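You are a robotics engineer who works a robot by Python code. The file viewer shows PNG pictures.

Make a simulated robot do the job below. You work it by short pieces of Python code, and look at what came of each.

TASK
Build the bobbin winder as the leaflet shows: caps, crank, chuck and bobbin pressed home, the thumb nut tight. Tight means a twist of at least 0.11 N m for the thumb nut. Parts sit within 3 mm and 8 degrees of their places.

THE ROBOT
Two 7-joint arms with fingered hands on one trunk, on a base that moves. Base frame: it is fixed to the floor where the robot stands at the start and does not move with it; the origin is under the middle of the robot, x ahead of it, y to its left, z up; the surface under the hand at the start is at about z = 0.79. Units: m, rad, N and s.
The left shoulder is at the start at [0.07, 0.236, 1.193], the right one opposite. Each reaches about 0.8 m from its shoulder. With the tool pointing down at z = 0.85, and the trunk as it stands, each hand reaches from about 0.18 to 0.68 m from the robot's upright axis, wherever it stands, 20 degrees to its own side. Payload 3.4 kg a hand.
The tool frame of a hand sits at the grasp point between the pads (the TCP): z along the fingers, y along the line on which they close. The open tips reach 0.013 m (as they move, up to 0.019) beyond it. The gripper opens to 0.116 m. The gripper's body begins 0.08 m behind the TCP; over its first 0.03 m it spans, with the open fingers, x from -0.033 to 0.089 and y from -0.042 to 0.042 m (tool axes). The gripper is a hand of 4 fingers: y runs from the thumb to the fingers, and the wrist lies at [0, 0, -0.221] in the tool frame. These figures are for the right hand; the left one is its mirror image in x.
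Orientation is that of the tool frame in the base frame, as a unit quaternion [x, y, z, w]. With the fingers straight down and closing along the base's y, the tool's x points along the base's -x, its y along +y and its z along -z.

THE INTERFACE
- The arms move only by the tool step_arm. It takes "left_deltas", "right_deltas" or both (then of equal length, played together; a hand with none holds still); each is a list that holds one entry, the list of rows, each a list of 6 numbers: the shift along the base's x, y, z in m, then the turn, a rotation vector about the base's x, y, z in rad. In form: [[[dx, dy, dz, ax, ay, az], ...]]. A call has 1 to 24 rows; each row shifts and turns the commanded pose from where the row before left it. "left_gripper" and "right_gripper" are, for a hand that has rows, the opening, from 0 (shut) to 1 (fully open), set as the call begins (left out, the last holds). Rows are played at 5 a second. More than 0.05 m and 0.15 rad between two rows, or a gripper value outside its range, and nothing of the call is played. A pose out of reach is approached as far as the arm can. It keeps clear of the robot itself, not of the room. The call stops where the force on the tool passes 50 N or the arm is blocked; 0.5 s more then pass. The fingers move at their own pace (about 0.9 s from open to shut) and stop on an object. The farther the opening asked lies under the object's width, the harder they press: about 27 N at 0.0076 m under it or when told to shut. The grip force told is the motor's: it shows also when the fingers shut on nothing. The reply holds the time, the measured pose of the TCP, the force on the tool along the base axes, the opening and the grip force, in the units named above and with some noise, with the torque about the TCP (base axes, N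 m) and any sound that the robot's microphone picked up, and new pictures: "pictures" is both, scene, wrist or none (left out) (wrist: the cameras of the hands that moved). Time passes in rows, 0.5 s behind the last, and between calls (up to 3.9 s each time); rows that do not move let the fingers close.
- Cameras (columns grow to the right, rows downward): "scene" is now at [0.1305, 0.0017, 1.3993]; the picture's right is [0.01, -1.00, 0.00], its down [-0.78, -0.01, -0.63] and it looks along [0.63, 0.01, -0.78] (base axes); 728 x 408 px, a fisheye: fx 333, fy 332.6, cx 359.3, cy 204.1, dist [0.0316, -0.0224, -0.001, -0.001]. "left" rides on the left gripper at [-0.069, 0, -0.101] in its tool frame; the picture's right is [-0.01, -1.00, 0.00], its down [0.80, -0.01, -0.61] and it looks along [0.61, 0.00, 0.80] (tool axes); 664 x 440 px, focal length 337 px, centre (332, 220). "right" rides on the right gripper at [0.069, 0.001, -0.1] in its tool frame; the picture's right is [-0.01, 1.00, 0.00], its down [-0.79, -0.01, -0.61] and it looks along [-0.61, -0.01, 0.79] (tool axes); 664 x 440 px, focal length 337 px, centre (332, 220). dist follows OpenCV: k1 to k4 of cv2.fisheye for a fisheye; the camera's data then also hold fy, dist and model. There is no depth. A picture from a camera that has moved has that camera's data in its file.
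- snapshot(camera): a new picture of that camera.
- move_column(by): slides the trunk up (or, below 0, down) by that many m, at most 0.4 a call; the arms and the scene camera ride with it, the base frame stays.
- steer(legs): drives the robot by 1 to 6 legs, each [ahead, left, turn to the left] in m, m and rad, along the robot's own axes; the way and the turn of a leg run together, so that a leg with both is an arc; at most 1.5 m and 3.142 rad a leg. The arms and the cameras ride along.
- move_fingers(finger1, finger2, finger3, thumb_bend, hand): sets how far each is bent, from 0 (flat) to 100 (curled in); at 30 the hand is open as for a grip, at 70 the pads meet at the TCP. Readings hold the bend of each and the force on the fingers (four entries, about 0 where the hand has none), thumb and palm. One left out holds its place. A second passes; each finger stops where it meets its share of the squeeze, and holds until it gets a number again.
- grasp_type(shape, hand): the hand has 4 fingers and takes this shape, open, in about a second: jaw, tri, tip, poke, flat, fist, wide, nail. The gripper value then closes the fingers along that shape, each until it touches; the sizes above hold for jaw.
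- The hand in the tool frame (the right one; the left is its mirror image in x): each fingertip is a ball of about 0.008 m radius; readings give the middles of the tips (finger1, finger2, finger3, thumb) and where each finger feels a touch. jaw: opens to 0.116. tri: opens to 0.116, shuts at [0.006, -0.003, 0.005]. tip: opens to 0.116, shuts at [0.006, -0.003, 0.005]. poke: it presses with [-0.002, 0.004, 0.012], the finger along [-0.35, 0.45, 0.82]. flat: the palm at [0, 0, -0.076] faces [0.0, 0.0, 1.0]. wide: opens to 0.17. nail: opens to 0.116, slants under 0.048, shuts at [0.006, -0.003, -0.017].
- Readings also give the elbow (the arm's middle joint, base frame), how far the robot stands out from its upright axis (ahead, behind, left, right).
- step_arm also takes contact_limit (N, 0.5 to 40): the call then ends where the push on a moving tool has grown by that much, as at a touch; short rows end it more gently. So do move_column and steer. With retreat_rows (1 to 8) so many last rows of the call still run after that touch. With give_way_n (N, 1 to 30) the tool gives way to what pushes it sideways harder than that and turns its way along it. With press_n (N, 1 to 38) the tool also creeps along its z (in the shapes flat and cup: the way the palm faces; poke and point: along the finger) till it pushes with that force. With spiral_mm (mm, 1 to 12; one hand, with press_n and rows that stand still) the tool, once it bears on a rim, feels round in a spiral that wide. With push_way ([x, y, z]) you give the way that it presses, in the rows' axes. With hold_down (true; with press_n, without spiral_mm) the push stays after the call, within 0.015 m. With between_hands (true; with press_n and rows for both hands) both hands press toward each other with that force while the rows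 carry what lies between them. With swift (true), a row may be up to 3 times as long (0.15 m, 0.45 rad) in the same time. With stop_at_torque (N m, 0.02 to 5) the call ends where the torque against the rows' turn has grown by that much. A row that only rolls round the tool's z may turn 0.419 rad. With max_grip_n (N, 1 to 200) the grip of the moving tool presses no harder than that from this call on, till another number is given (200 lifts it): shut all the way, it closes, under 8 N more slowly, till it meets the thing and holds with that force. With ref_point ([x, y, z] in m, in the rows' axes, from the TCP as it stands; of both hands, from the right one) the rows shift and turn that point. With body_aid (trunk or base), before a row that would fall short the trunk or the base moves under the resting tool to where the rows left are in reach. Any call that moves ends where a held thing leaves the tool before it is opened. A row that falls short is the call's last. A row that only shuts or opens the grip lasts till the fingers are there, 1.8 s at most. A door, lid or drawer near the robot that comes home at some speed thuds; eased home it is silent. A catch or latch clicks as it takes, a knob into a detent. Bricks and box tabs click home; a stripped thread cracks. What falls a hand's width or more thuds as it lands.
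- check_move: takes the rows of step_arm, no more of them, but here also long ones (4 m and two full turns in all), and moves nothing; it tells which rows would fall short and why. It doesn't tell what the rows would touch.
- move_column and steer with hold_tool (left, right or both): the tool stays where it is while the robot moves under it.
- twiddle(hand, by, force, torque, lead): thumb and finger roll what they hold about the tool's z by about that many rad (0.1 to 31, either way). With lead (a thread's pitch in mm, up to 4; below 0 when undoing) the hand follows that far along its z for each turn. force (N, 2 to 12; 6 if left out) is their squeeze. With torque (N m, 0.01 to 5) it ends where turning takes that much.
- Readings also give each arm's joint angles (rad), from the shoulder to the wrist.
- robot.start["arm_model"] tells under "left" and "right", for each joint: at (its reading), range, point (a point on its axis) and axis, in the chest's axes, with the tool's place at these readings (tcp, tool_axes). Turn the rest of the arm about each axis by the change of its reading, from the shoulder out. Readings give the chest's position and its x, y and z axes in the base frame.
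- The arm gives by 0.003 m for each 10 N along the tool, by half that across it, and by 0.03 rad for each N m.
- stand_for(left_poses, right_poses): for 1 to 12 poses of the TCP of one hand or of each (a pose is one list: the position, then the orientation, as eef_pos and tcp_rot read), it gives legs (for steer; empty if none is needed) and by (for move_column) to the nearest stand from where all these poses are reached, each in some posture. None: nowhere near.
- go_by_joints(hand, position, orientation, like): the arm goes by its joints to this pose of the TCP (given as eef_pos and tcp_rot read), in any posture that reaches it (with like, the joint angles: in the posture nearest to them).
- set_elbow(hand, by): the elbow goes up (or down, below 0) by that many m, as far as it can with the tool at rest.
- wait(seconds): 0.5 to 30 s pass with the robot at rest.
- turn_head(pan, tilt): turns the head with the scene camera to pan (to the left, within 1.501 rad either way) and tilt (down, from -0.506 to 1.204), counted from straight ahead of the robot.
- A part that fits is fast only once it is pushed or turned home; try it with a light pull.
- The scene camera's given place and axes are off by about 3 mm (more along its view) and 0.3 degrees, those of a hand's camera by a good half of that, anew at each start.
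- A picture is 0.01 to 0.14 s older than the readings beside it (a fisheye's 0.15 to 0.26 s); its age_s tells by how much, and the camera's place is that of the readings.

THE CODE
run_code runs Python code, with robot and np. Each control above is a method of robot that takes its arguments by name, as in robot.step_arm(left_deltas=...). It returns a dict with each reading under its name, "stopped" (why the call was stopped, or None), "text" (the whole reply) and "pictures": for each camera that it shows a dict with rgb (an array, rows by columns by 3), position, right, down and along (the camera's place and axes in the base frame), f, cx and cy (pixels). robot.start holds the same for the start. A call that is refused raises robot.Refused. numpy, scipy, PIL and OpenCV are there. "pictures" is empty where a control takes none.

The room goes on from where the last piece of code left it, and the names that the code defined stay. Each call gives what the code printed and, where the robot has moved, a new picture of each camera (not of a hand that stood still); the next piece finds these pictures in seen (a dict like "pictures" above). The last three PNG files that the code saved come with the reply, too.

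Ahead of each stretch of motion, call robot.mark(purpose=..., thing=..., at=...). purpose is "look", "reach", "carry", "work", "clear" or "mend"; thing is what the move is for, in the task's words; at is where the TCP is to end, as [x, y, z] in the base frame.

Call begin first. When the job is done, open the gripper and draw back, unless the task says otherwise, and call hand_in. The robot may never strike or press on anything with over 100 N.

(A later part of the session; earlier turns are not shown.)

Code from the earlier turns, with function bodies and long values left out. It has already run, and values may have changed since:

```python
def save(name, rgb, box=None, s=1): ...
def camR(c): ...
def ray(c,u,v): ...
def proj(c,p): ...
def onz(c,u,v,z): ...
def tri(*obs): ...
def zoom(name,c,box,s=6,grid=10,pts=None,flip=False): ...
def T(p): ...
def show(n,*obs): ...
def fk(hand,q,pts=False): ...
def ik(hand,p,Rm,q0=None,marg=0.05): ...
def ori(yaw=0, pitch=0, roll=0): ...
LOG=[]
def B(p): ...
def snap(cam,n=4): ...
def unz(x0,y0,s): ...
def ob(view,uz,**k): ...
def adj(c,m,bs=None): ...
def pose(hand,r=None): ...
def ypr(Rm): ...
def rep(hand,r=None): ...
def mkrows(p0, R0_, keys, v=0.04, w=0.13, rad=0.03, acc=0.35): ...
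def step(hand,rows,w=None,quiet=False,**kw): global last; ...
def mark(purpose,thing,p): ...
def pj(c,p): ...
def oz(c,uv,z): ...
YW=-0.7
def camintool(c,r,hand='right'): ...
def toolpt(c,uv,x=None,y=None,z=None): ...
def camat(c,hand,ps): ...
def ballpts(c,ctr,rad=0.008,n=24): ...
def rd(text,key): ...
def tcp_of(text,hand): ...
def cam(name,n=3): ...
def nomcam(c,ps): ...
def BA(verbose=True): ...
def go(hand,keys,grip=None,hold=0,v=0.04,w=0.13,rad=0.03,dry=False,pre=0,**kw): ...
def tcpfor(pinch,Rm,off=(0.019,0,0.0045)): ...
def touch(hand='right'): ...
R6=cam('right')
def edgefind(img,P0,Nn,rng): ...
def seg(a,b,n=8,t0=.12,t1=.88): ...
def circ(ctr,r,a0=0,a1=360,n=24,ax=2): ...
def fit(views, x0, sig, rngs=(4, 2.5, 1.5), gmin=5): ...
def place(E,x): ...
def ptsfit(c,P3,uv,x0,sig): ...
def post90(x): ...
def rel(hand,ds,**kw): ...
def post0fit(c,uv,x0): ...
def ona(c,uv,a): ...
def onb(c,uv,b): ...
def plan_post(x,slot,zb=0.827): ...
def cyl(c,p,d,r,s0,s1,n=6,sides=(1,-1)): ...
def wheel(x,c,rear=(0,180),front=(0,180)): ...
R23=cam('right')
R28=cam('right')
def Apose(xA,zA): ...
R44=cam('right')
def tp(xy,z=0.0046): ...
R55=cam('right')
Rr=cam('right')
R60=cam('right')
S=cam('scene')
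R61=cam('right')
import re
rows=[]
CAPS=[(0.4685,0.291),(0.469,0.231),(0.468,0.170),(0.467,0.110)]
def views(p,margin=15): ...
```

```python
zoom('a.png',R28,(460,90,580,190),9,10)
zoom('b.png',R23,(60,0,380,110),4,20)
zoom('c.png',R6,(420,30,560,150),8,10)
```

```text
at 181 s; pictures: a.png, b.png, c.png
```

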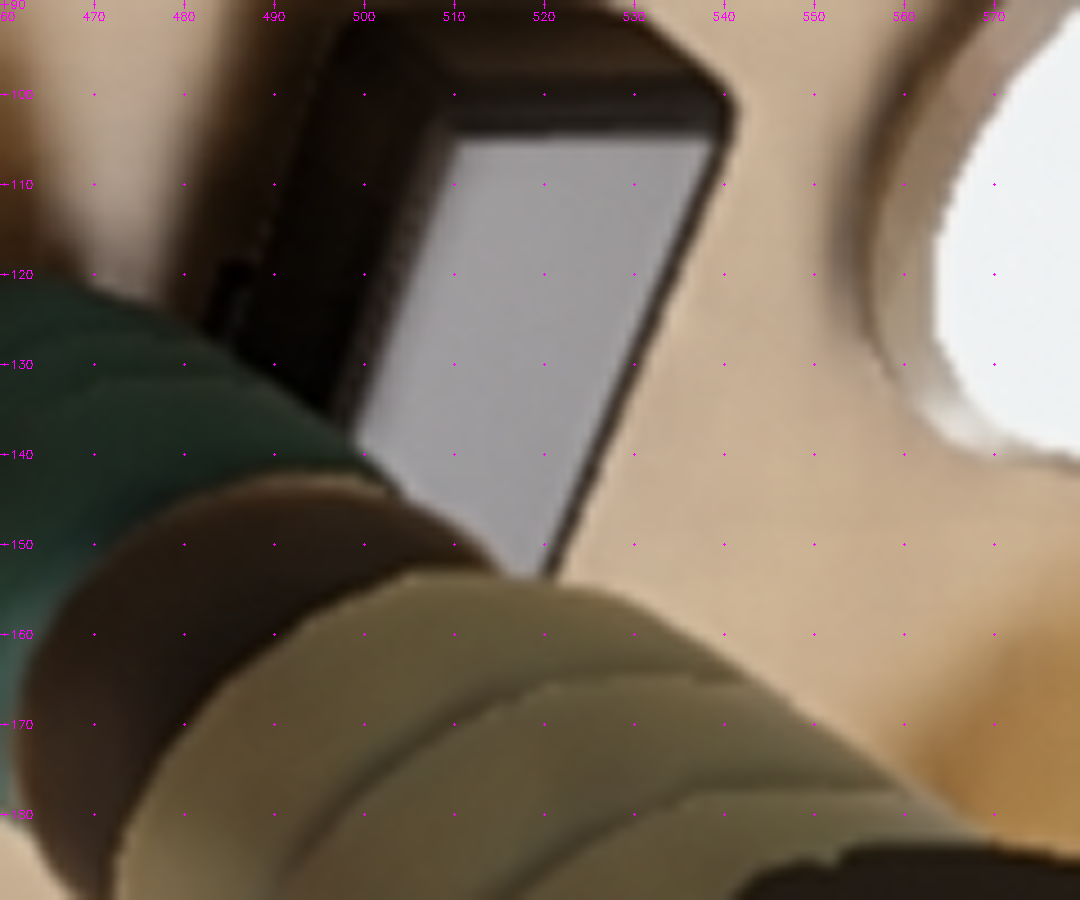

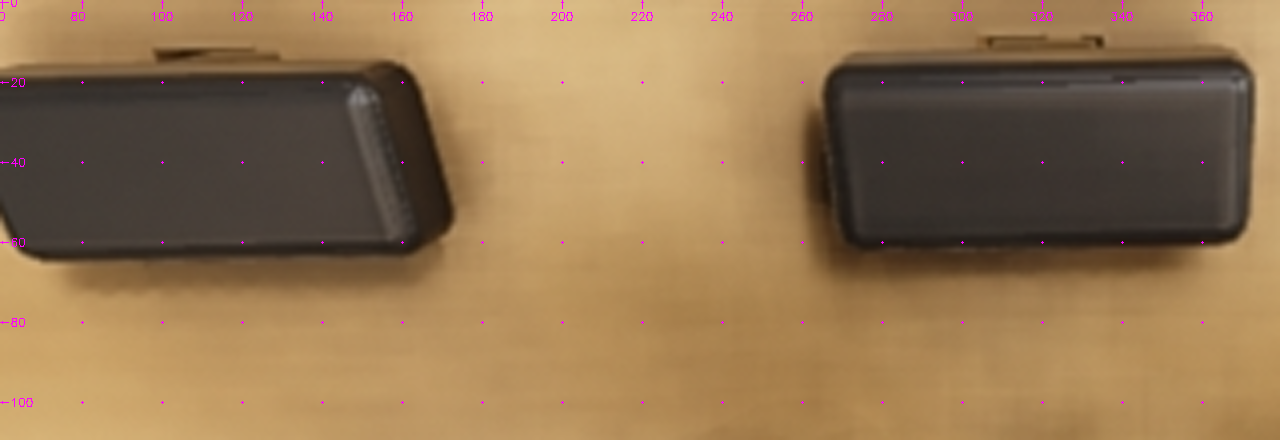

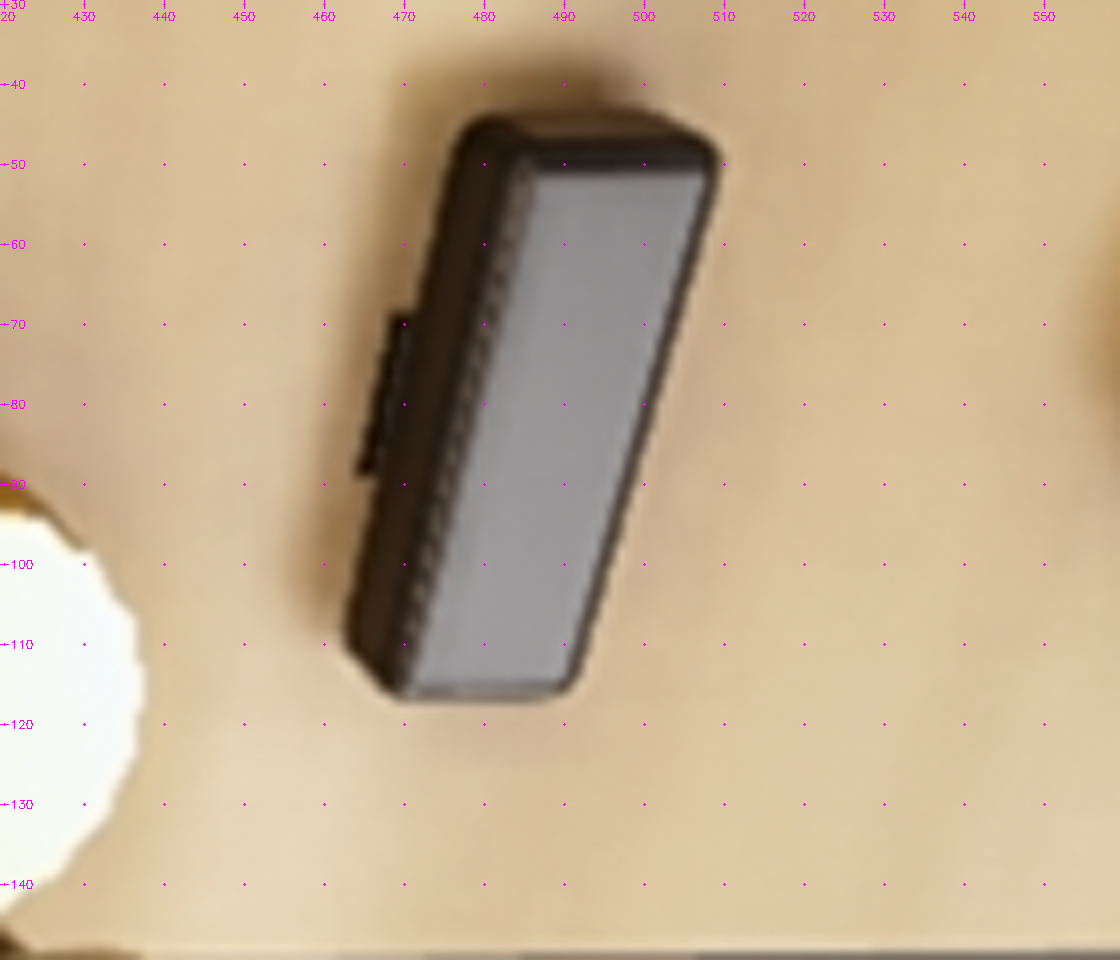

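```python
for obs in [[(Rr,567,154.5),(R28,510.3,105),(R23,274,58)],[(Rr,582,154.5),(R28,538.5,104.7),(R23,271,21)],[(Rr,564.5,194),(R23,368,20)],[(Rr,550.5,194),(R23,366,56.5)]]:
    p,e=tri(*obs); print(T(p),e)
# cap 4
for obs in [[(Rr,591.5,99),(R23,157,58.5)],[(Rr,608.5,98.5),(R23,146,24)]]:
    p,e=tri(*obs); print(T(p),e)
for z in (0.823,0.825,0.827):
    print(z,[np.round(oz(R6,uv,z),4).tolist() for uv in [(486.5,51.5),(508,51),(490.5,114.5),(471,115)]])
# side face in R6: lower edge / tongue slot
for a in (0.4735,0.475):
    print(a,[np.round(ona(R6,uv,a),4).tolist() for uv in [(476,50),(463,108),(482,50),(468,112),(468.5,69),(464,89)]])
print(oz(R6,(468.5,69),0.815),oz(R6,(464,89),0.815),oz(R23,(306,9),0.815),oz(R23,(335,9),0.815))
```

```text
[0.4721 0.1574 0.8241] [[0.5, -0.5], [1.5, -1.3], [2.6, 1.9]]
[0.4631 0.1578 0.8237] [[0.4, -0.7], [2.1, -0.8], [2.9, 2.4]]
[0.4633 0.184  0.8251] [[1.3, -1.3], [3.3, 2.5]]
[0.4722 0.1837 0.825 ] [[1.2, -1.4], [3.1, 2.1]]
[0.4715 0.1246 0.8245] [[2.4, -1.5], [4.2, 2.5]]
[0.4629 0.1245 0.8248] [[2.3, -1.3], [4.1, 2.6]]
0.823 [[0.4734, 0.2773, 0.823], [0.4646, 0.2773, 0.823], [0.4647, 0.3038, 0.823], [0.4736, 0.3038, 0.823]]
0.825 [[0.4742, 0.2769, 0.825], [0.4656, 0.2769, 0.825], [0.4657, 0.303, 0.825], [0.4744, 0.3031, 0.825]]
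0.827 [[0.4751, 0.2765, 0.827], [0.4665, 0.2765, 0.827], [0.4666, 0.3023, 0.827], [0.4753, 0.3023, 0.827]]
0.4735 [[0.4735, 0.2789, 0.8119], [0.4735, 0.3046, 0.8115], [0.4735, 0.2777, 0.8184], [0.4735, 0.304, 0.8186], [0.4735, 0.2877, 0.8079], [0.4735, 0.2968, 0.8076]]
0.475 [[0.475, 0.2782, 0.8157], [0.475, 0.3032, 0.8154], [0.475, 0.2769, 0.822], [0.475, 0.3027, 0.8223], [0.475, 0.2867, 0.8118], [0.475, 0.2956, 0.8116]]
[0.4762 0.2859 0.815 ] [0.4763 0.2946 0.815 ] [0.4608 0.1661 0.815 ] [0.461  0.1744 0.815 ]
at 181 s; pictures: none, as the robot has not moved
```

```python
for nm,uv in [('dip',(505,345)),('pip',(305,440)),('mcp',(230,800)),('pip out',(225,425)),('pip in',(390,470)),('th dip',(800,335)),('th pip',(1005,420)),('th pipface',(1008,372))]:
    print(nm,toolpt(R60,(uv[0]/2,uv[1]/2),x=0.019))
print(toolpt(R60,(504,186),x=0.031))
zoom('a.png',R55,(0,0,664,440),2,0)
zoom('b.png',R44,(0,0,664,440),2,0)
print([ (k,globals()[k]['tcp'][0].round(3).tolist()) for k in ['R55','R44','R45','R48']])
```

```text
dip [ 0.019  -0.0212 -0.0134]
pip [ 0.019  -0.0408 -0.0357]
mcp [ 0.019  -0.0285 -0.0773]
pip out [ 0.019  -0.052  -0.0325]
pip in [ 0.019  -0.0288 -0.0414]
th dip [ 0.019   0.0218 -0.0115]
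th pip [ 0.019   0.043  -0.0333]
th pipface [ 0.019   0.0478 -0.0224]
[ 0.031   0.0365 -0.0416]
[('R55', [0.613, 0.13, 0.945]), ('R44', [0.515, 0.159, 0.838]), ('R45', [0.516, 0.164, 0.83]), ('R48', [0.515, 0.146, 0.833])]
at 181 s; pictures: a.png, b.png
```

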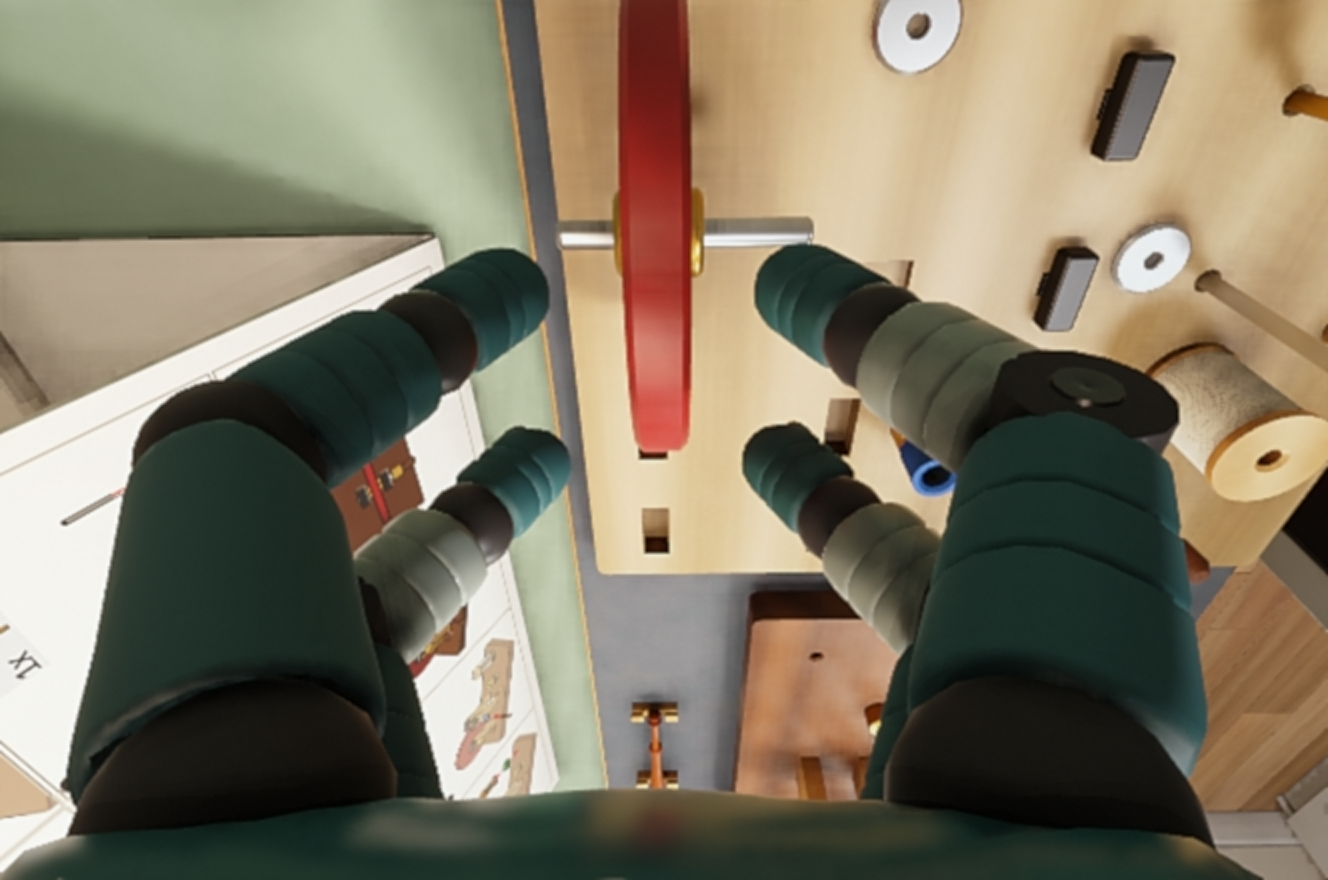

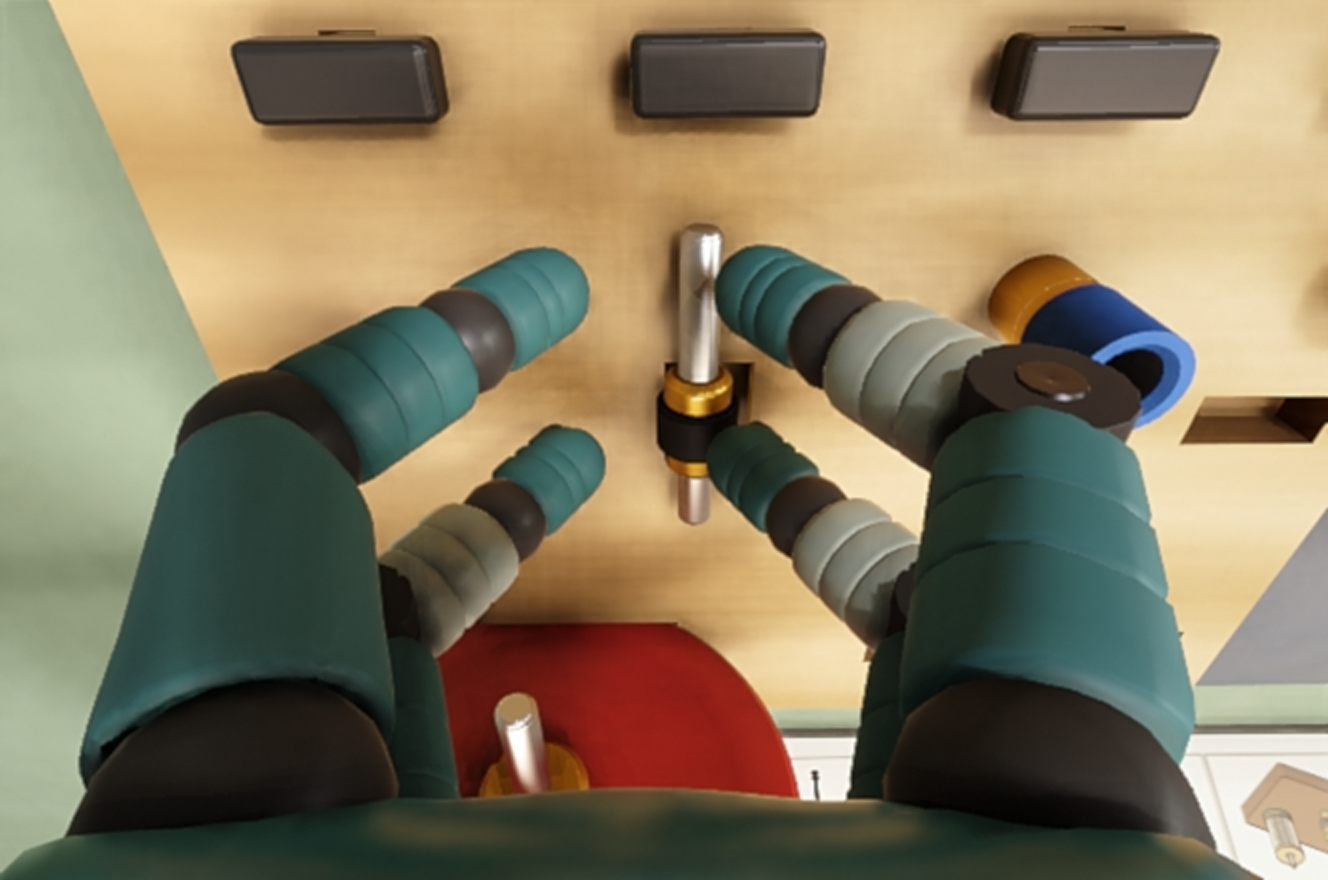

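```python
for nm,uv in [('dip',(430,345)),('pip',(225,455)),('th dip',(868,338))]:
    print(nm,toolpt(R55,(uv[0]/2,uv[1]/2),x=0.019))
def fing(yt,shape='tip'):
    if shape=='tip':
        J=[(yt,0.0045,0.0077),(yt+0.0095-(yt-0.012)*0.12,-0.0125,0.0082),(0.0405+(yt-0.012)*0.80,-0.036+(yt-0.012)*0.02,0.0118),(0.028,-0.078,0.013)]
    else:
        J=[(yt,-0.017,0.0077),(yt+0.015,-0.0295,0.0082),(0.062+(yt-0.022)*0.85,-0.041,0.0118),(0.028,-0.078,0.013)]
    J=np.array(J); t=np.linspace(0,3,31); return np.stack([np.interp(t,range(4),J[:,k]) for k in range(3)],1)
def handsph(p,Rm,yn,yf,shape='tip'):
    S_=[];N=[]
    for x,yt,nm in ((0.019,yn,'near'),(-0.019,yf,'far')):
        f=fing(yt,shape)
        for s in (1,-1):
            S_.append(np.c_[np.full(len(f),x),s*f[:,0],f[:,1],f[:,2]]); N+=[nm+('+' if s>0 else '-')]*len(f)
    b=[(x,y,z,0.012) for x in (-0.021,0,0.021) for y in (-0.03,0,0.03) for z in (-0.09,-0.11,-0.13)]+[(0,0,z,0.04) for z in (-0.15,-0.18,-0.21,-0.24)]
    S_.append(np.array(b)); N+=['palm']*len(b)
    S_.append(np.array([(0.076,0,-0.107,0.02),(0.055,0,-0.11,0.01),(-0.045,0,-0.115,0.012)])); N+=['cam']*3
    S_=np.concatenate(S_); return np.c_[S_[:,:3]@Rm.T+p,S_[:,3]],N
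def dcyl(P,c,r,z0,z1,ax=2):
    o=[i for i in range(3) if i!=ax]
    dr=np.linalg.norm(P[:,o]-np.array(c),axis=1)-r; dz=np.maximum(z0-P[:,ax],P[:,ax]-z1)
    return np.hypot(np.maximum(dr,0),np.maximum(dz,0))+np.minimum(np.maximum(dr,dz),0)
def dbox(P,c,h):
    q=np.abs(P[:,:3]-np.array(c))-np.array(h); return np.linalg.norm(np.maximum(q,0),axis=1)+np.minimum(q.max(1),0)
OB={'nut':(dcyl,((0.502,0.3047),0.013,0.81,0.828)),'chuck':(dcyl,((0.5075,0.2342),0.009,0.81,0.848)),
 'disc1':(dcyl,((0.5355,0.088),0.013,0.81,0.82)),'disc2':(dcyl,((0.4378,0.1615),0.013,0.81,0.82)),'felt':(dcyl,((0.3424,0.0973),0.018,0.81,0.82)),
 'spool':(dcyl,((0.4011,0.2163),0.02,0.81,0.8655)),'pin':(dcyl,((0.412,0.1721),0.003,0.81,0.887)),'guide':(dcyl,((0.411,0.1122),0.007,0.81,0.871)),
 'hub':(dcyl,((0.428,0.292),0.009,0.81,0.826)),'knob':(dcyl,((0.387,0.292),0.007,0.81,0.846)),'arm':(dbox,((0.4075,0.292,0.82),(0.02,0.006,0.005))),
 'stud':(dcyl,((0.4903,0.442),0.003,0.82,0.848)),'collar':(dcyl,((0.4903,0.442),0.009,0.82,0.8327)),
 'wheel':(dcyl,((0.581,0.888),0.06,0.5003,0.5138,0)),'waxle':(dcyl,((0.581,0.888),0.004,0.465,0.534,0)),
 'roller':(dcyl,((0.5114,0.888),0.01,0.495,0.517,0)),'saxle':(dcyl,((0.5114,0.888),0.004,0.465,0.533,0)),
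 'board':(dbox,((0.5075,0.5045,0.81),(0.0645,0.1475,0.011)))}
SLP={'s1':(0.5261,0.5809),'s2':(0.4881,0.5809),'s3':(0.5252,0.5111),'s4':(0.4872,0.5115)}
for k,v in SLP.items(): OB[k]=(dbox,((*v,0.86),(0.006,0.015,0.039)))
CAPS=[(0.4698,0.2902),(0.4690,0.2305),(0.4680,0.1706),(0.4673,0.1110)]
for i,c_ in enumerate(CAPS): OB['cap%d'%(i+1)]=(dbox,((*c_,0.821),(0.006,0.015,0.004)))
def clear(p,Rm,yn,yf,skip=(),shape='tip',n=3):
    P,N=handsph(np.array(p),Rm,yn,yf,shape); out=[]
    for k,(f,a) in OB.items():
        if k in skip: continue
        d=f(P,*a)-P[:,3]; i=d.argmin(); out.append((round(float(d[i])*1000,1),k,N[i]))
    return sorted(out)[:n]
for i,c_ in enumerate(CAPS):
    print('cap',i+1)
    for pitch in (0,):
      for pair,ox in (('near',0.019),('far',-0.019)):
        Rm=ori(YW,pitch); p=tcpfor((*c_,0.8245),Rm,(ox,0,0.0045))
        for yi in (0.028,0.006):
            yn,yf=(0.028,yi) if ox>0 else (yi,0.028)
            print('  ',pitch,pair,yi,clear(p,Rm,yn,yf,skip=['cap%d'%(i+1)]))
```

```text
dip [ 0.019  -0.0321 -0.0131]
pip [ 0.019  -0.049  -0.0384]
th dip [ 0.019   0.0315 -0.0126]
cap 1
   0 near 0.028 [(-6.3, 'nut', 'far+'), (-4.9, 'chuck', 'far-'), (7.2, 'cap2', 'near-')]
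   0 near 0.006 [(-10.0, 'nut', 'far+'), (7.2, 'cap2', 'near-'), (8.1, 'chuck', 'far-')]
   0 far 0.028 [(4.9, 'spool', 'near-'), (7.2, 'cap2', 'far-'), (10.3, 'hub', 'near+')]
   0 far 0.006 [(-9.2, 'hub', 'near+'), (-3.3, 'arm', 'near+'), (7.2, 'cap2', 'far-')]
cap 2
   0 near 0.028 [(7.1, 'chuck', 'far+'), (7.2, 'cap1', 'near+'), (7.3, 'cap3', 'near-')]
   0 near 0.006 [(-14.8, 'chuck', 'far+'), (7.2, 'cap1', 'near+'), (7.3, 'cap3', 'near-')]
   0 far 0.028 [(4.4, 'pin', 'near-'), (4.7, 'spool', 'near-'), (7.2, 'cap1', 'far+')]
   0 far 0.006 [(1.2, 'spool', 'near-'), (7.2, 'cap1', 'far+'), (7.3, 'cap3', 'far-')]
cap 3
   0 near 0.028 [(1.2, 'chuck', 'far+'), (7.1, 'cap4', 'near-'), (7.3, 'cap2', 'near+')]
   0 near 0.006 [(7.1, 'cap4', 'near-'), (7.3, 'cap2', 'near+'), (14.1, 'chuck', 'far+')]
   0 far 0.028 [(-1.3, 'spool', 'near+'), (0.4, 'guide', 'near-'), (0.7, 'disc2', 'near-')]
   0 far 0.006 [(-3.2, 'disc2', 'near-'), (-0.9, 'spool', 'near+'), (7.1, 'cap4', 'far-')]
cap 4
   0 near 0.028 [(7.1, 'cap3', 'near+'), (10.9, 'disc1', 'far-'), (17.0, 'disc2', 'near+')]
   0 near 0.006 [(7.1, 'cap3', 'near+'), (14.2, 'disc1', 'far-'), (17.0, 'disc2', 'near+')]
   0 far 0.028 [(3.7, 'disc2', 'near+'), (4.6, 'pin', 'near+'), (7.1, 'cap3', 'far+')]
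   0 far 0.006 [(4.4, 'guide', 'near+'), (7.1, 'cap3', 'far+'), (15.8, 'pin', 'near+')]
at 181 s; pictures: none, as the robot has not moved
```

```python
R0_=ori(YW)
for nm,pr in (('s1',0.019),('s3',0.019),('s2',-0.019),('s4',-0.019)):
    sg=np.sign(pr); p=tcpfor((SLP[nm][0]+sg*0.0015,SLP[nm][1],0.907),R0_,(pr,0,0.0045))
    for yi in (0.006,0.028):
        yn,yf=(0.022,yi) if pr>0 else (yi,0.022); print(nm,yi,clear(p,R0_,yn,yf,skip=[nm]))
p,_=pose('right')
mark('clear','wheel',(0.507,0.55,0.98))
step('right',np.zeros((2,6)),0.040)
hov=tcpfor((0.4688,0.111,0.8245+0.03),R0_)
mark('reach','cap',hov-[0,0,0.03])
keys=[((p[0],p[1]-0.005,0.975),None),((0.505,0.48,0.985),ori(80)),((0.49,0.16,0.93),R0_),((hov[0],hov[1],0.89),R0_),(hov,R0_,0.02)]
go('right',keys,grip=0.040,hold=1)
R62=cam('right'); S=cam('scene')
zoom('a.png',S,(300,190,400,275),12,0)
zoom('b.png',R62,(230,40,430,200),6,10)
```

```text
s1 0.006 [(3.5, 'wheel', 'near-'), (17.3, 'waxle', 'near+'), (25.1, 's3', 'near-')]
s1 0.028 [(3.5, 'wheel', 'near-'), (17.3, 'waxle', 'near+'), (25.1, 's3', 'near-')]
s3 0.006 [(2.0, 'wheel', 'near+'), (13.6, 'roller', 'near+'), (17.1, 'saxle', 'near+')]
s3 0.028 [(2.0, 'wheel', 'near+'), (13.6, 'roller', 'near+'), (17.1, 'saxle', 'near+')]
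s2 0.006 [(3.3, 'wheel', 'far+'), (15.1, 'waxle', 'near-'), (24.7, 's4', 'far-')]
s2 0.028 [(3.3, 'wheel', 'far+'), (17.3, 'waxle', 'far+'), (24.7, 's4', 'far-')]
s4 0.006 [(2.5, 'wheel', 'far+'), (13.5, 'roller', 'far+'), (15.8, 'saxle', 'near-')]
s4 0.028 [(2.5, 'wheel', 'far+'), (13.5, 'roller', 'far+'), (17.3, 'saxle', 'far-')]
t=182.0 right p=[0.5074 0.5802 0.9298] ypr=[89.7 -0.  -0. ] F=[ 1.2 -0.  -0.3] Tq=[-0.02  0.01  0.01] w=0.0402 g=0.0 ff=[0.0, 0.0, 0.0, 0.0, 0.0, 0.0] stop=None ["right joints allow a turn about the tool's z of: [1.745, -4.189]"]
t=187.1 right p=[0.4878 0.1098 0.8591] ypr=[-0.8 -0.1  0.1] F=[ 0.2  1.1 -0.4] Tq=[-0.02 -0.01  0.  ] w=0.0402 g=0.1 ff=[0.0, 0.0, 0.2, 0.1, 0.0, 0.0] stop=None ["right joints allow a turn about the tool's z of: [1.047, -4.887]"]
at 187 s; pictures: scene, right, a.png, b.png
```

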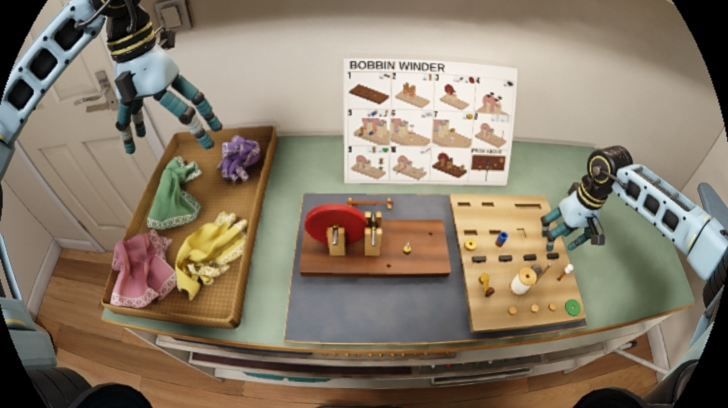

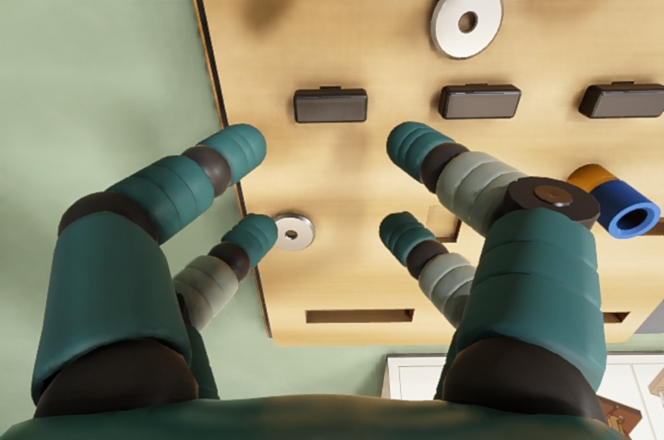

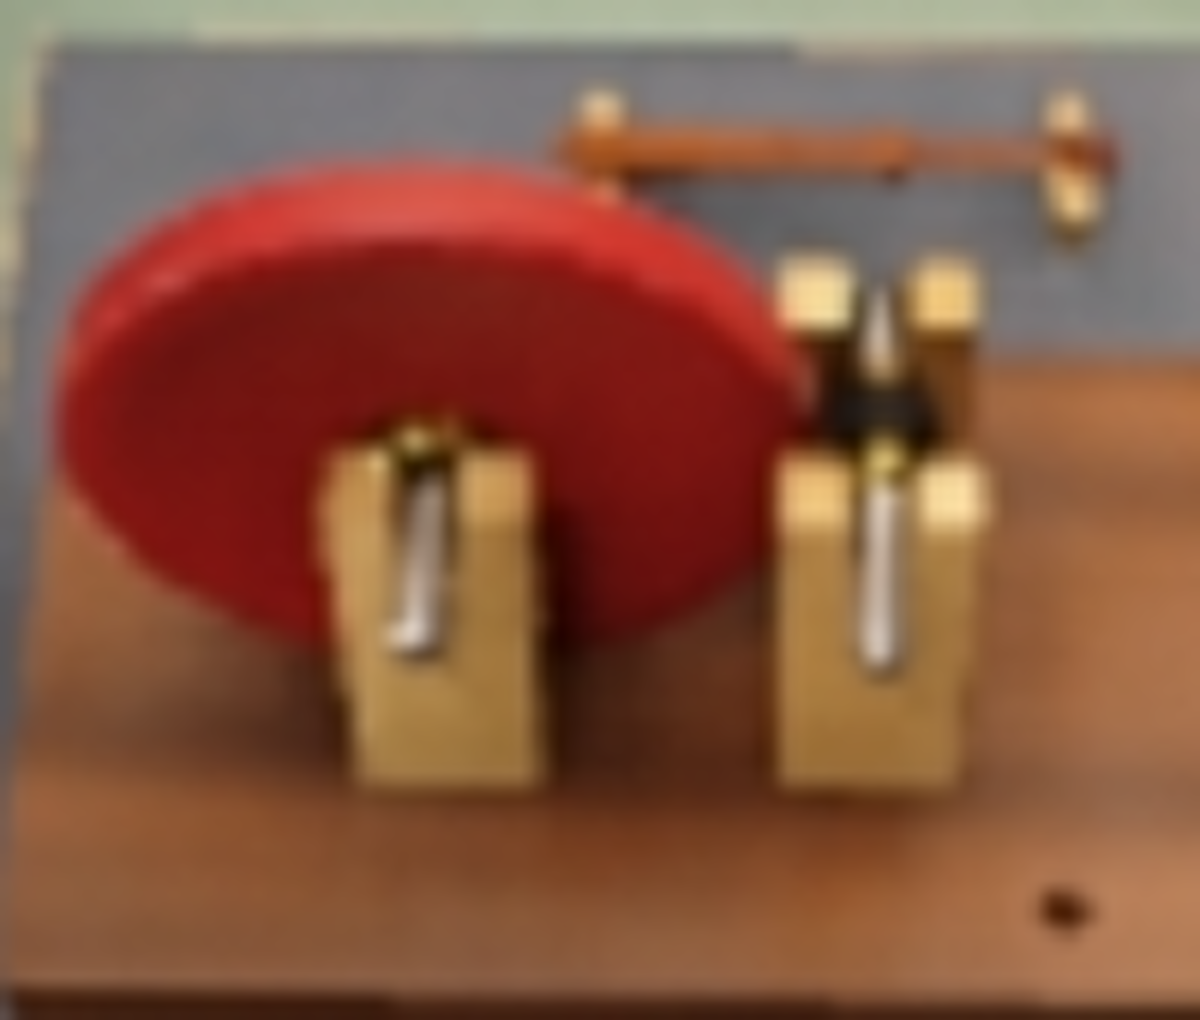

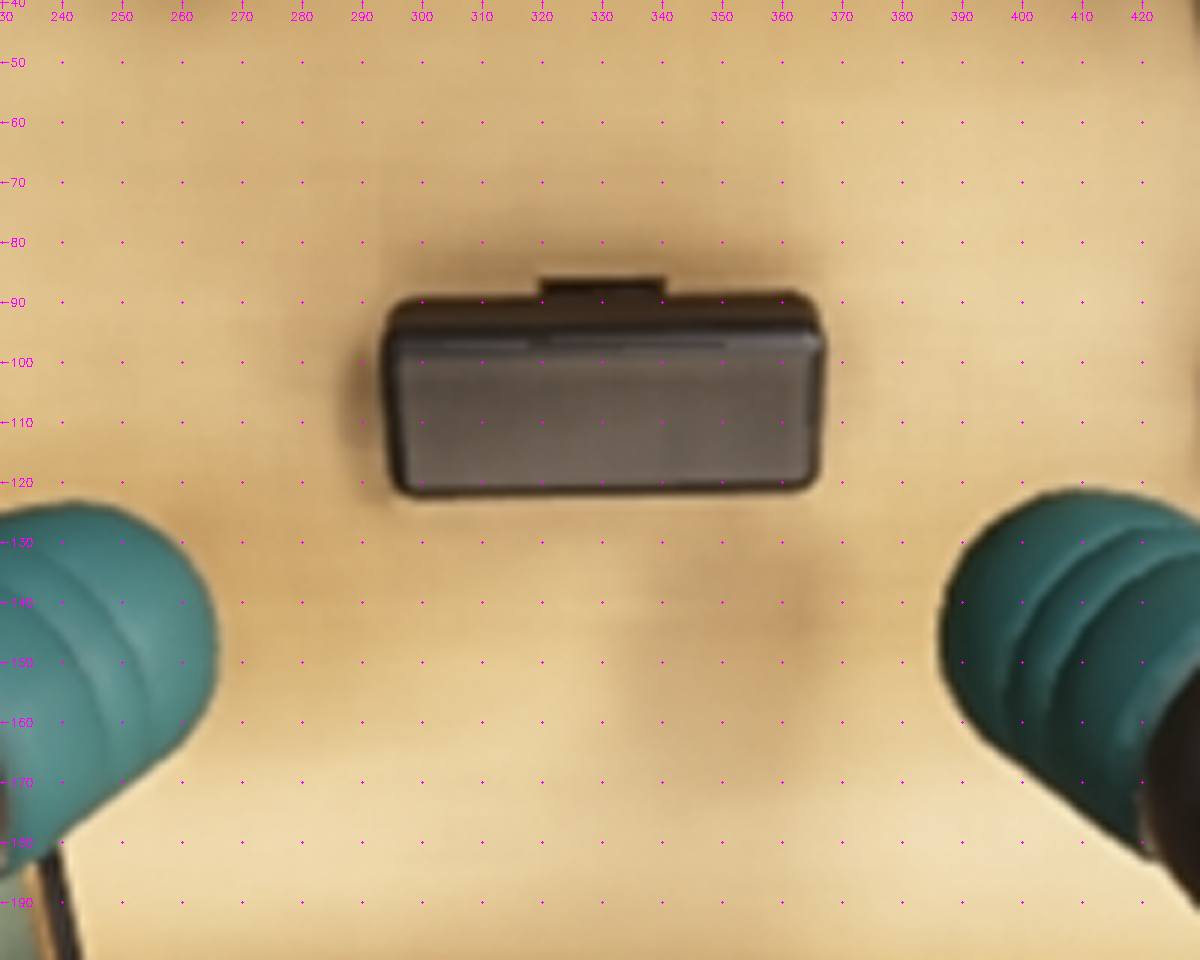

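```python
def capc(c,uvs,z=0.8238):
    P=np.array([oz(c,uv,z) for uv in uvs]); p,Rm=c['tcp']; m=P.mean(0)
    print('corners',P.round(4).tolist(),'centre',m,'tool',Rm.T@(m-p)); return m
m=capc(R62,[(293.3,95.5),(367,94),(365.7,121),(295,122.5)])
p,_=pose('right'); tgt=tcpfor((m[0]+0.0013,m[1],0.8245),R0_); d=tgt-p; print(d)
rel('right',[[d[0]/3,d[1]/3,-0.008]]*3+[[0,0,-0.002]]*5,contact_limit=2.5)
touch()
R63=cam('right'); zoom('b.png',R63,(230,80,430,220),6,10)
```

```text
corners [[0.4617, 0.0971, 0.8238], [0.4619, 0.1259, 0.8238], [0.4728, 0.1258, 0.8238], [0.4726, 0.0967, 0.8238]] centre [0.4673 0.1114 0.8238] tool [0.0204 0.0012 0.0354]
[-0.0002  0.0013 -0.0301]
t=189.6 right p=[0.4852 0.1113 0.8287] ypr=[-0.7 -0.2 -0. ] F=[-0.5  1.5 -0.5] Tq=[-0.04  0.01 -0.01] w=0.0403 g=0.0 ff=[0.0, 0.1, 0.0, 0.1, 0.0, 0.0] stop=stopped in row 8 (right hand): the force on the tool changed by as much as was asked; the commanded pose now lies on the row's line, as far along as the tool got ["right joints allow a turn about the tool's z of: [1.047, -4.887]", "stopped in row 8 (right hand): the force on the tool changed by as much as was asked; the commanded pose now lies on the row's line, as far along as the tool got"]
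[[0.0195, 0.0273, 0.005], [-0.0184, 0.0282, 0.0043], [-0.0186, -0.0276, 0.0038], [0.0192, -0.0281, 0.0051]] []
at 190 s; pictures: scene, right, b.png
```

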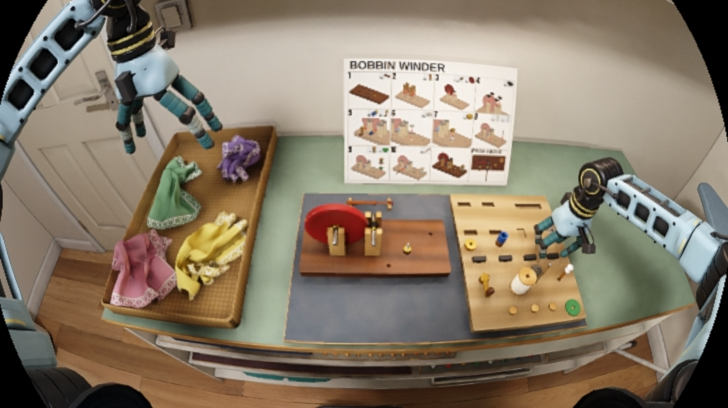

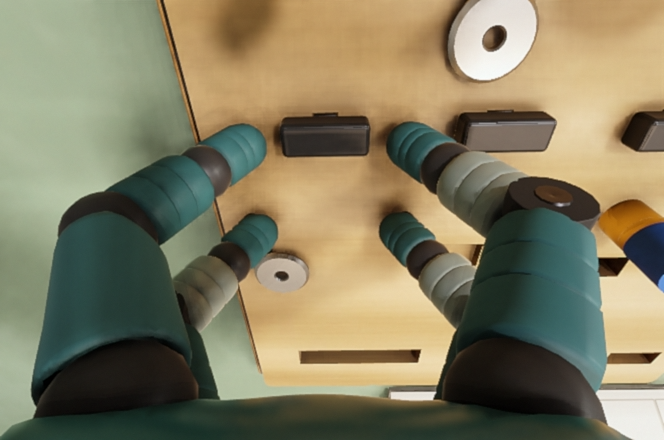

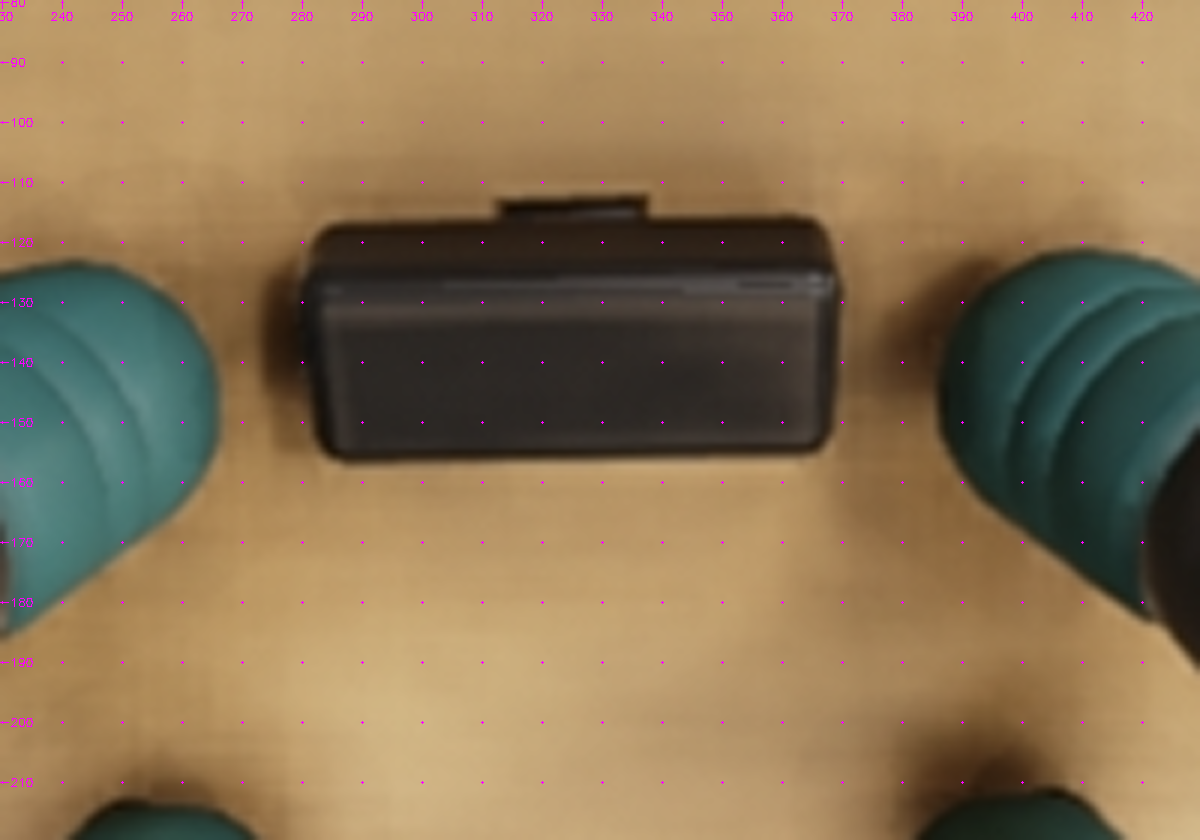

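```python
capc(R63,[(280.3,127),(369.5,125.5),(368,155),(282.7,156.5)])
step('right',np.zeros((5,6)),0.0,max_grip_n=16)
touch()
R64=cam('right'); zoom('b.png',R64,(230,80,430,220),6,10)
```

```text
corners [[0.4598, 0.0969, 0.8238], [0.46, 0.1256, 0.8238], [0.4704, 0.1255, 0.8238], [0.4702, 0.0965, 0.8238]] centre [0.4651 0.1112 0.8238] tool [ 0.0201 -0.0004  0.005 ]
t=191.6 right p=[0.4867 0.1115 0.8297] ypr=[-0.7 -0.2 -0. ] F=[0.  0.2 0. ] Tq=[ 0.04 -0.03  0.04] w=0.0154 g=15.8 ff=[4.7, 0.1, 0.1, 0.1, 4.7, 0.0] stop=None ["right joints allow a turn about the tool's z of: [1.047, -4.887]"]
[[0.019, 0.0214, 0.0054], [-0.0183, 0.005, 0.0046], [-0.0202, -0.0058, 0.0048], [0.0186, -0.0212, 0.0051]] ['right_touch: [[0.019, 0.0153, 0.0045], -, -, [0.0184, -0.0155, 0.0049]]']
at 192 s; pictures: scene, right, b.png
```

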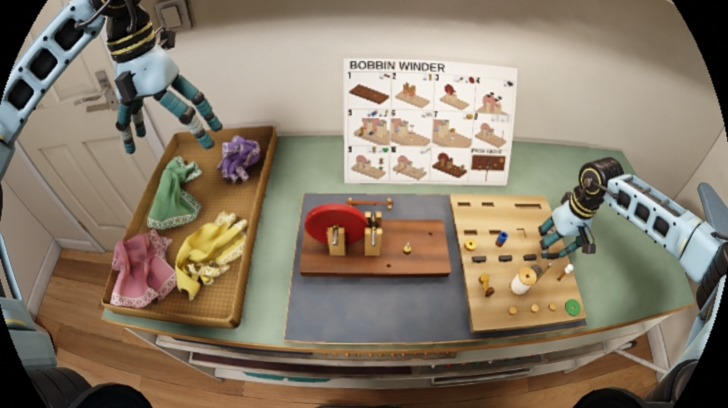

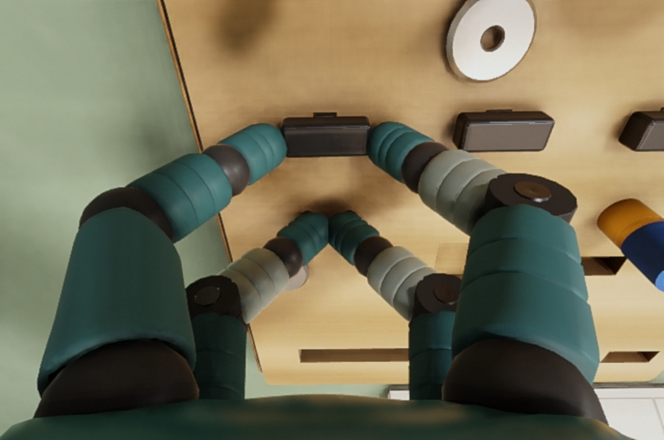

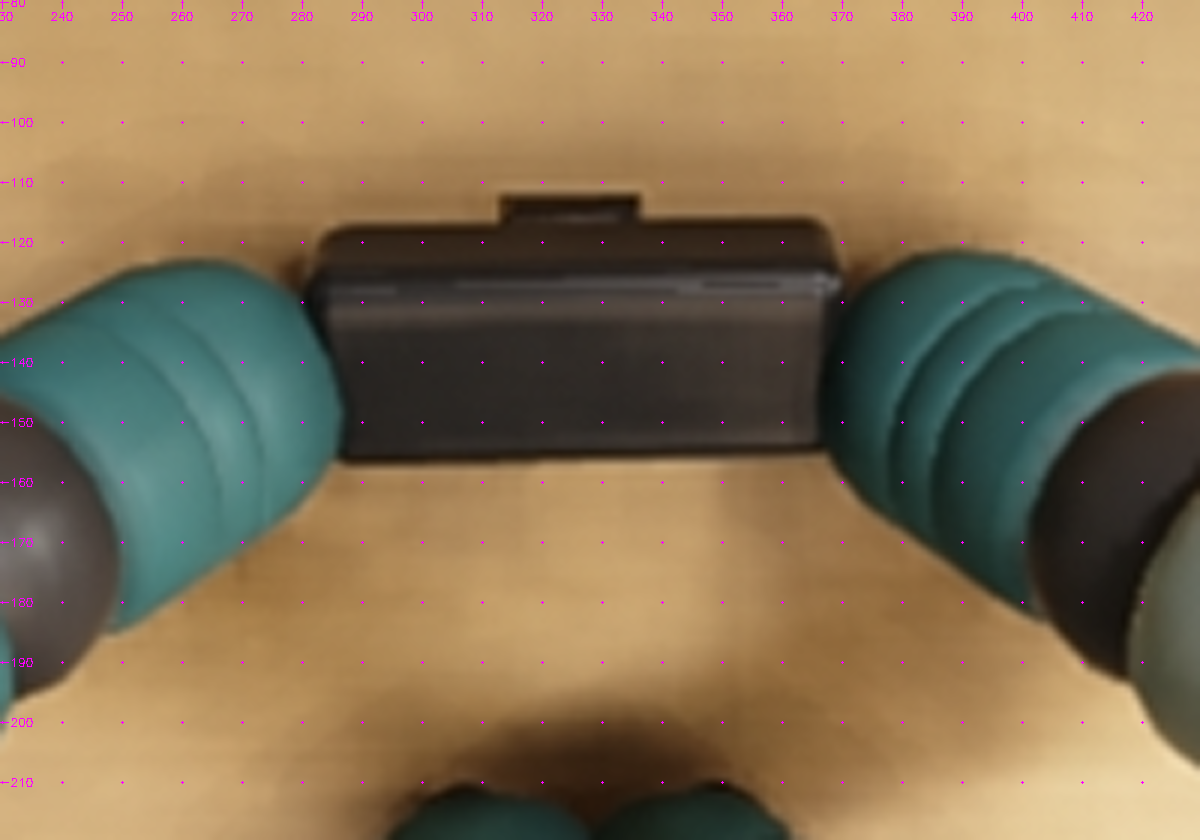

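```python
p,_=pose('right')
hov=np.array([0.5261+0.0203,0.5809,0.931])
mark('carry','cap',hov-[0,0,0.02])
keys=[((p[0],p[1],0.85),None,0.012),((0.50,0.14,0.90),R0_),((0.555,0.42,0.955),R0_),((0.552,0.575,0.95),R0_),(hov,R0_,0.015)]
go('right',keys,hold=1); touch()
R65=cam('right'); S=cam('scene')
zoom('b.png',R65,(60,0,460,220),3,20)
```

```text
t=196.6 right p=[0.544  0.5802 0.9299] ypr=[-0.9 -0.1 -0. ] F=[-0.1 -0.2 -0.7] Tq=[-0.01  0.03  0.01] w=0.0165 g=15.7 ff=[15.0, 0.0, 0.0, 0.0, 15.0, 0.1] stop=None ["right joints allow a turn about the tool's z of: [0.349, -5.585]"]
[[0.0194, 0.0204, 0.0045], [-0.0191, 0.0048, 0.0041], [-0.0191, -0.0046, 0.0034], [0.0196, -0.0199, 0.0043]] ['right_touch: [[0.019, 0.0156, 0.0039], -, -, [0.0192, -0.0155, 0.0044]]']
at 197 s; pictures: scene, right, b.png
```

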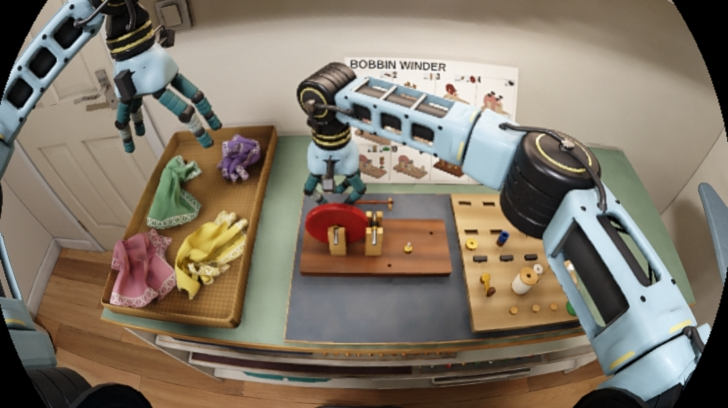

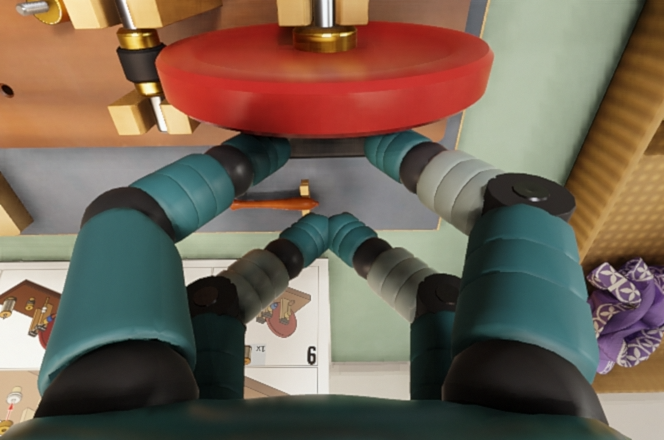

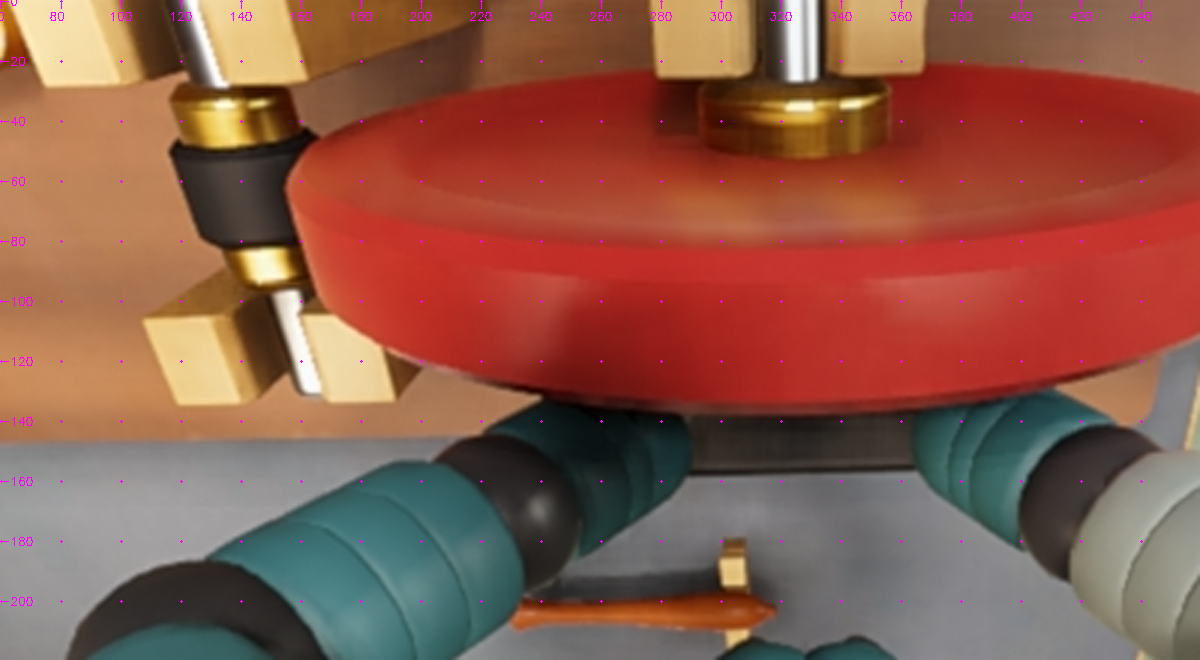

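```python
c=R65; p,Rm=c['tcp']; print(p)
for nm,uv in [('s2 rear -b',(278.3,25.7)),('s2 rear +b',(367.3,24.3)),('s3 front -b',(107.5,105.8)),('s3 rear -b',(119.3,134.5)),('s3 rear +b',(191,133.5)),('s4 rear -b',(74.5,28.7)),('s4 rear +b',(161.5,27))]:
    q=oz(c,uv,0.899); print(nm,q,Rm.T@(q-p))
print('cap rear edge',toolpt(c,(327,157.5),z=0.0045))
zoom('b.png',R65,(260,0,400,170),7,10)
```

```text
[0.544  0.5802 0.9299]
s2 rear -b [0.4933 0.5651 0.899 ] [ 0.0503 -0.0158  0.031 ]
s2 rear +b [0.4938 0.5952 0.899 ] [0.0503 0.0142 0.031 ]
s3 front -b [0.5184 0.4958 0.899 ] [ 0.0242 -0.0847  0.031 ]
s3 rear -b [0.53   0.4956 0.899 ] [ 0.0125 -0.0848  0.031 ]
s3 rear +b [0.5305 0.5249 0.899 ] [ 0.0126 -0.0555  0.0309]
s4 rear -b [0.4922 0.4959 0.899 ] [ 0.0503 -0.085   0.031 ]
s4 rear +b [0.4926 0.5256 0.899 ] [ 0.0504 -0.0554  0.031 ]
cap rear edge [0.0144 0.0001 0.0045]
at 197 s; pictures: b.png
```

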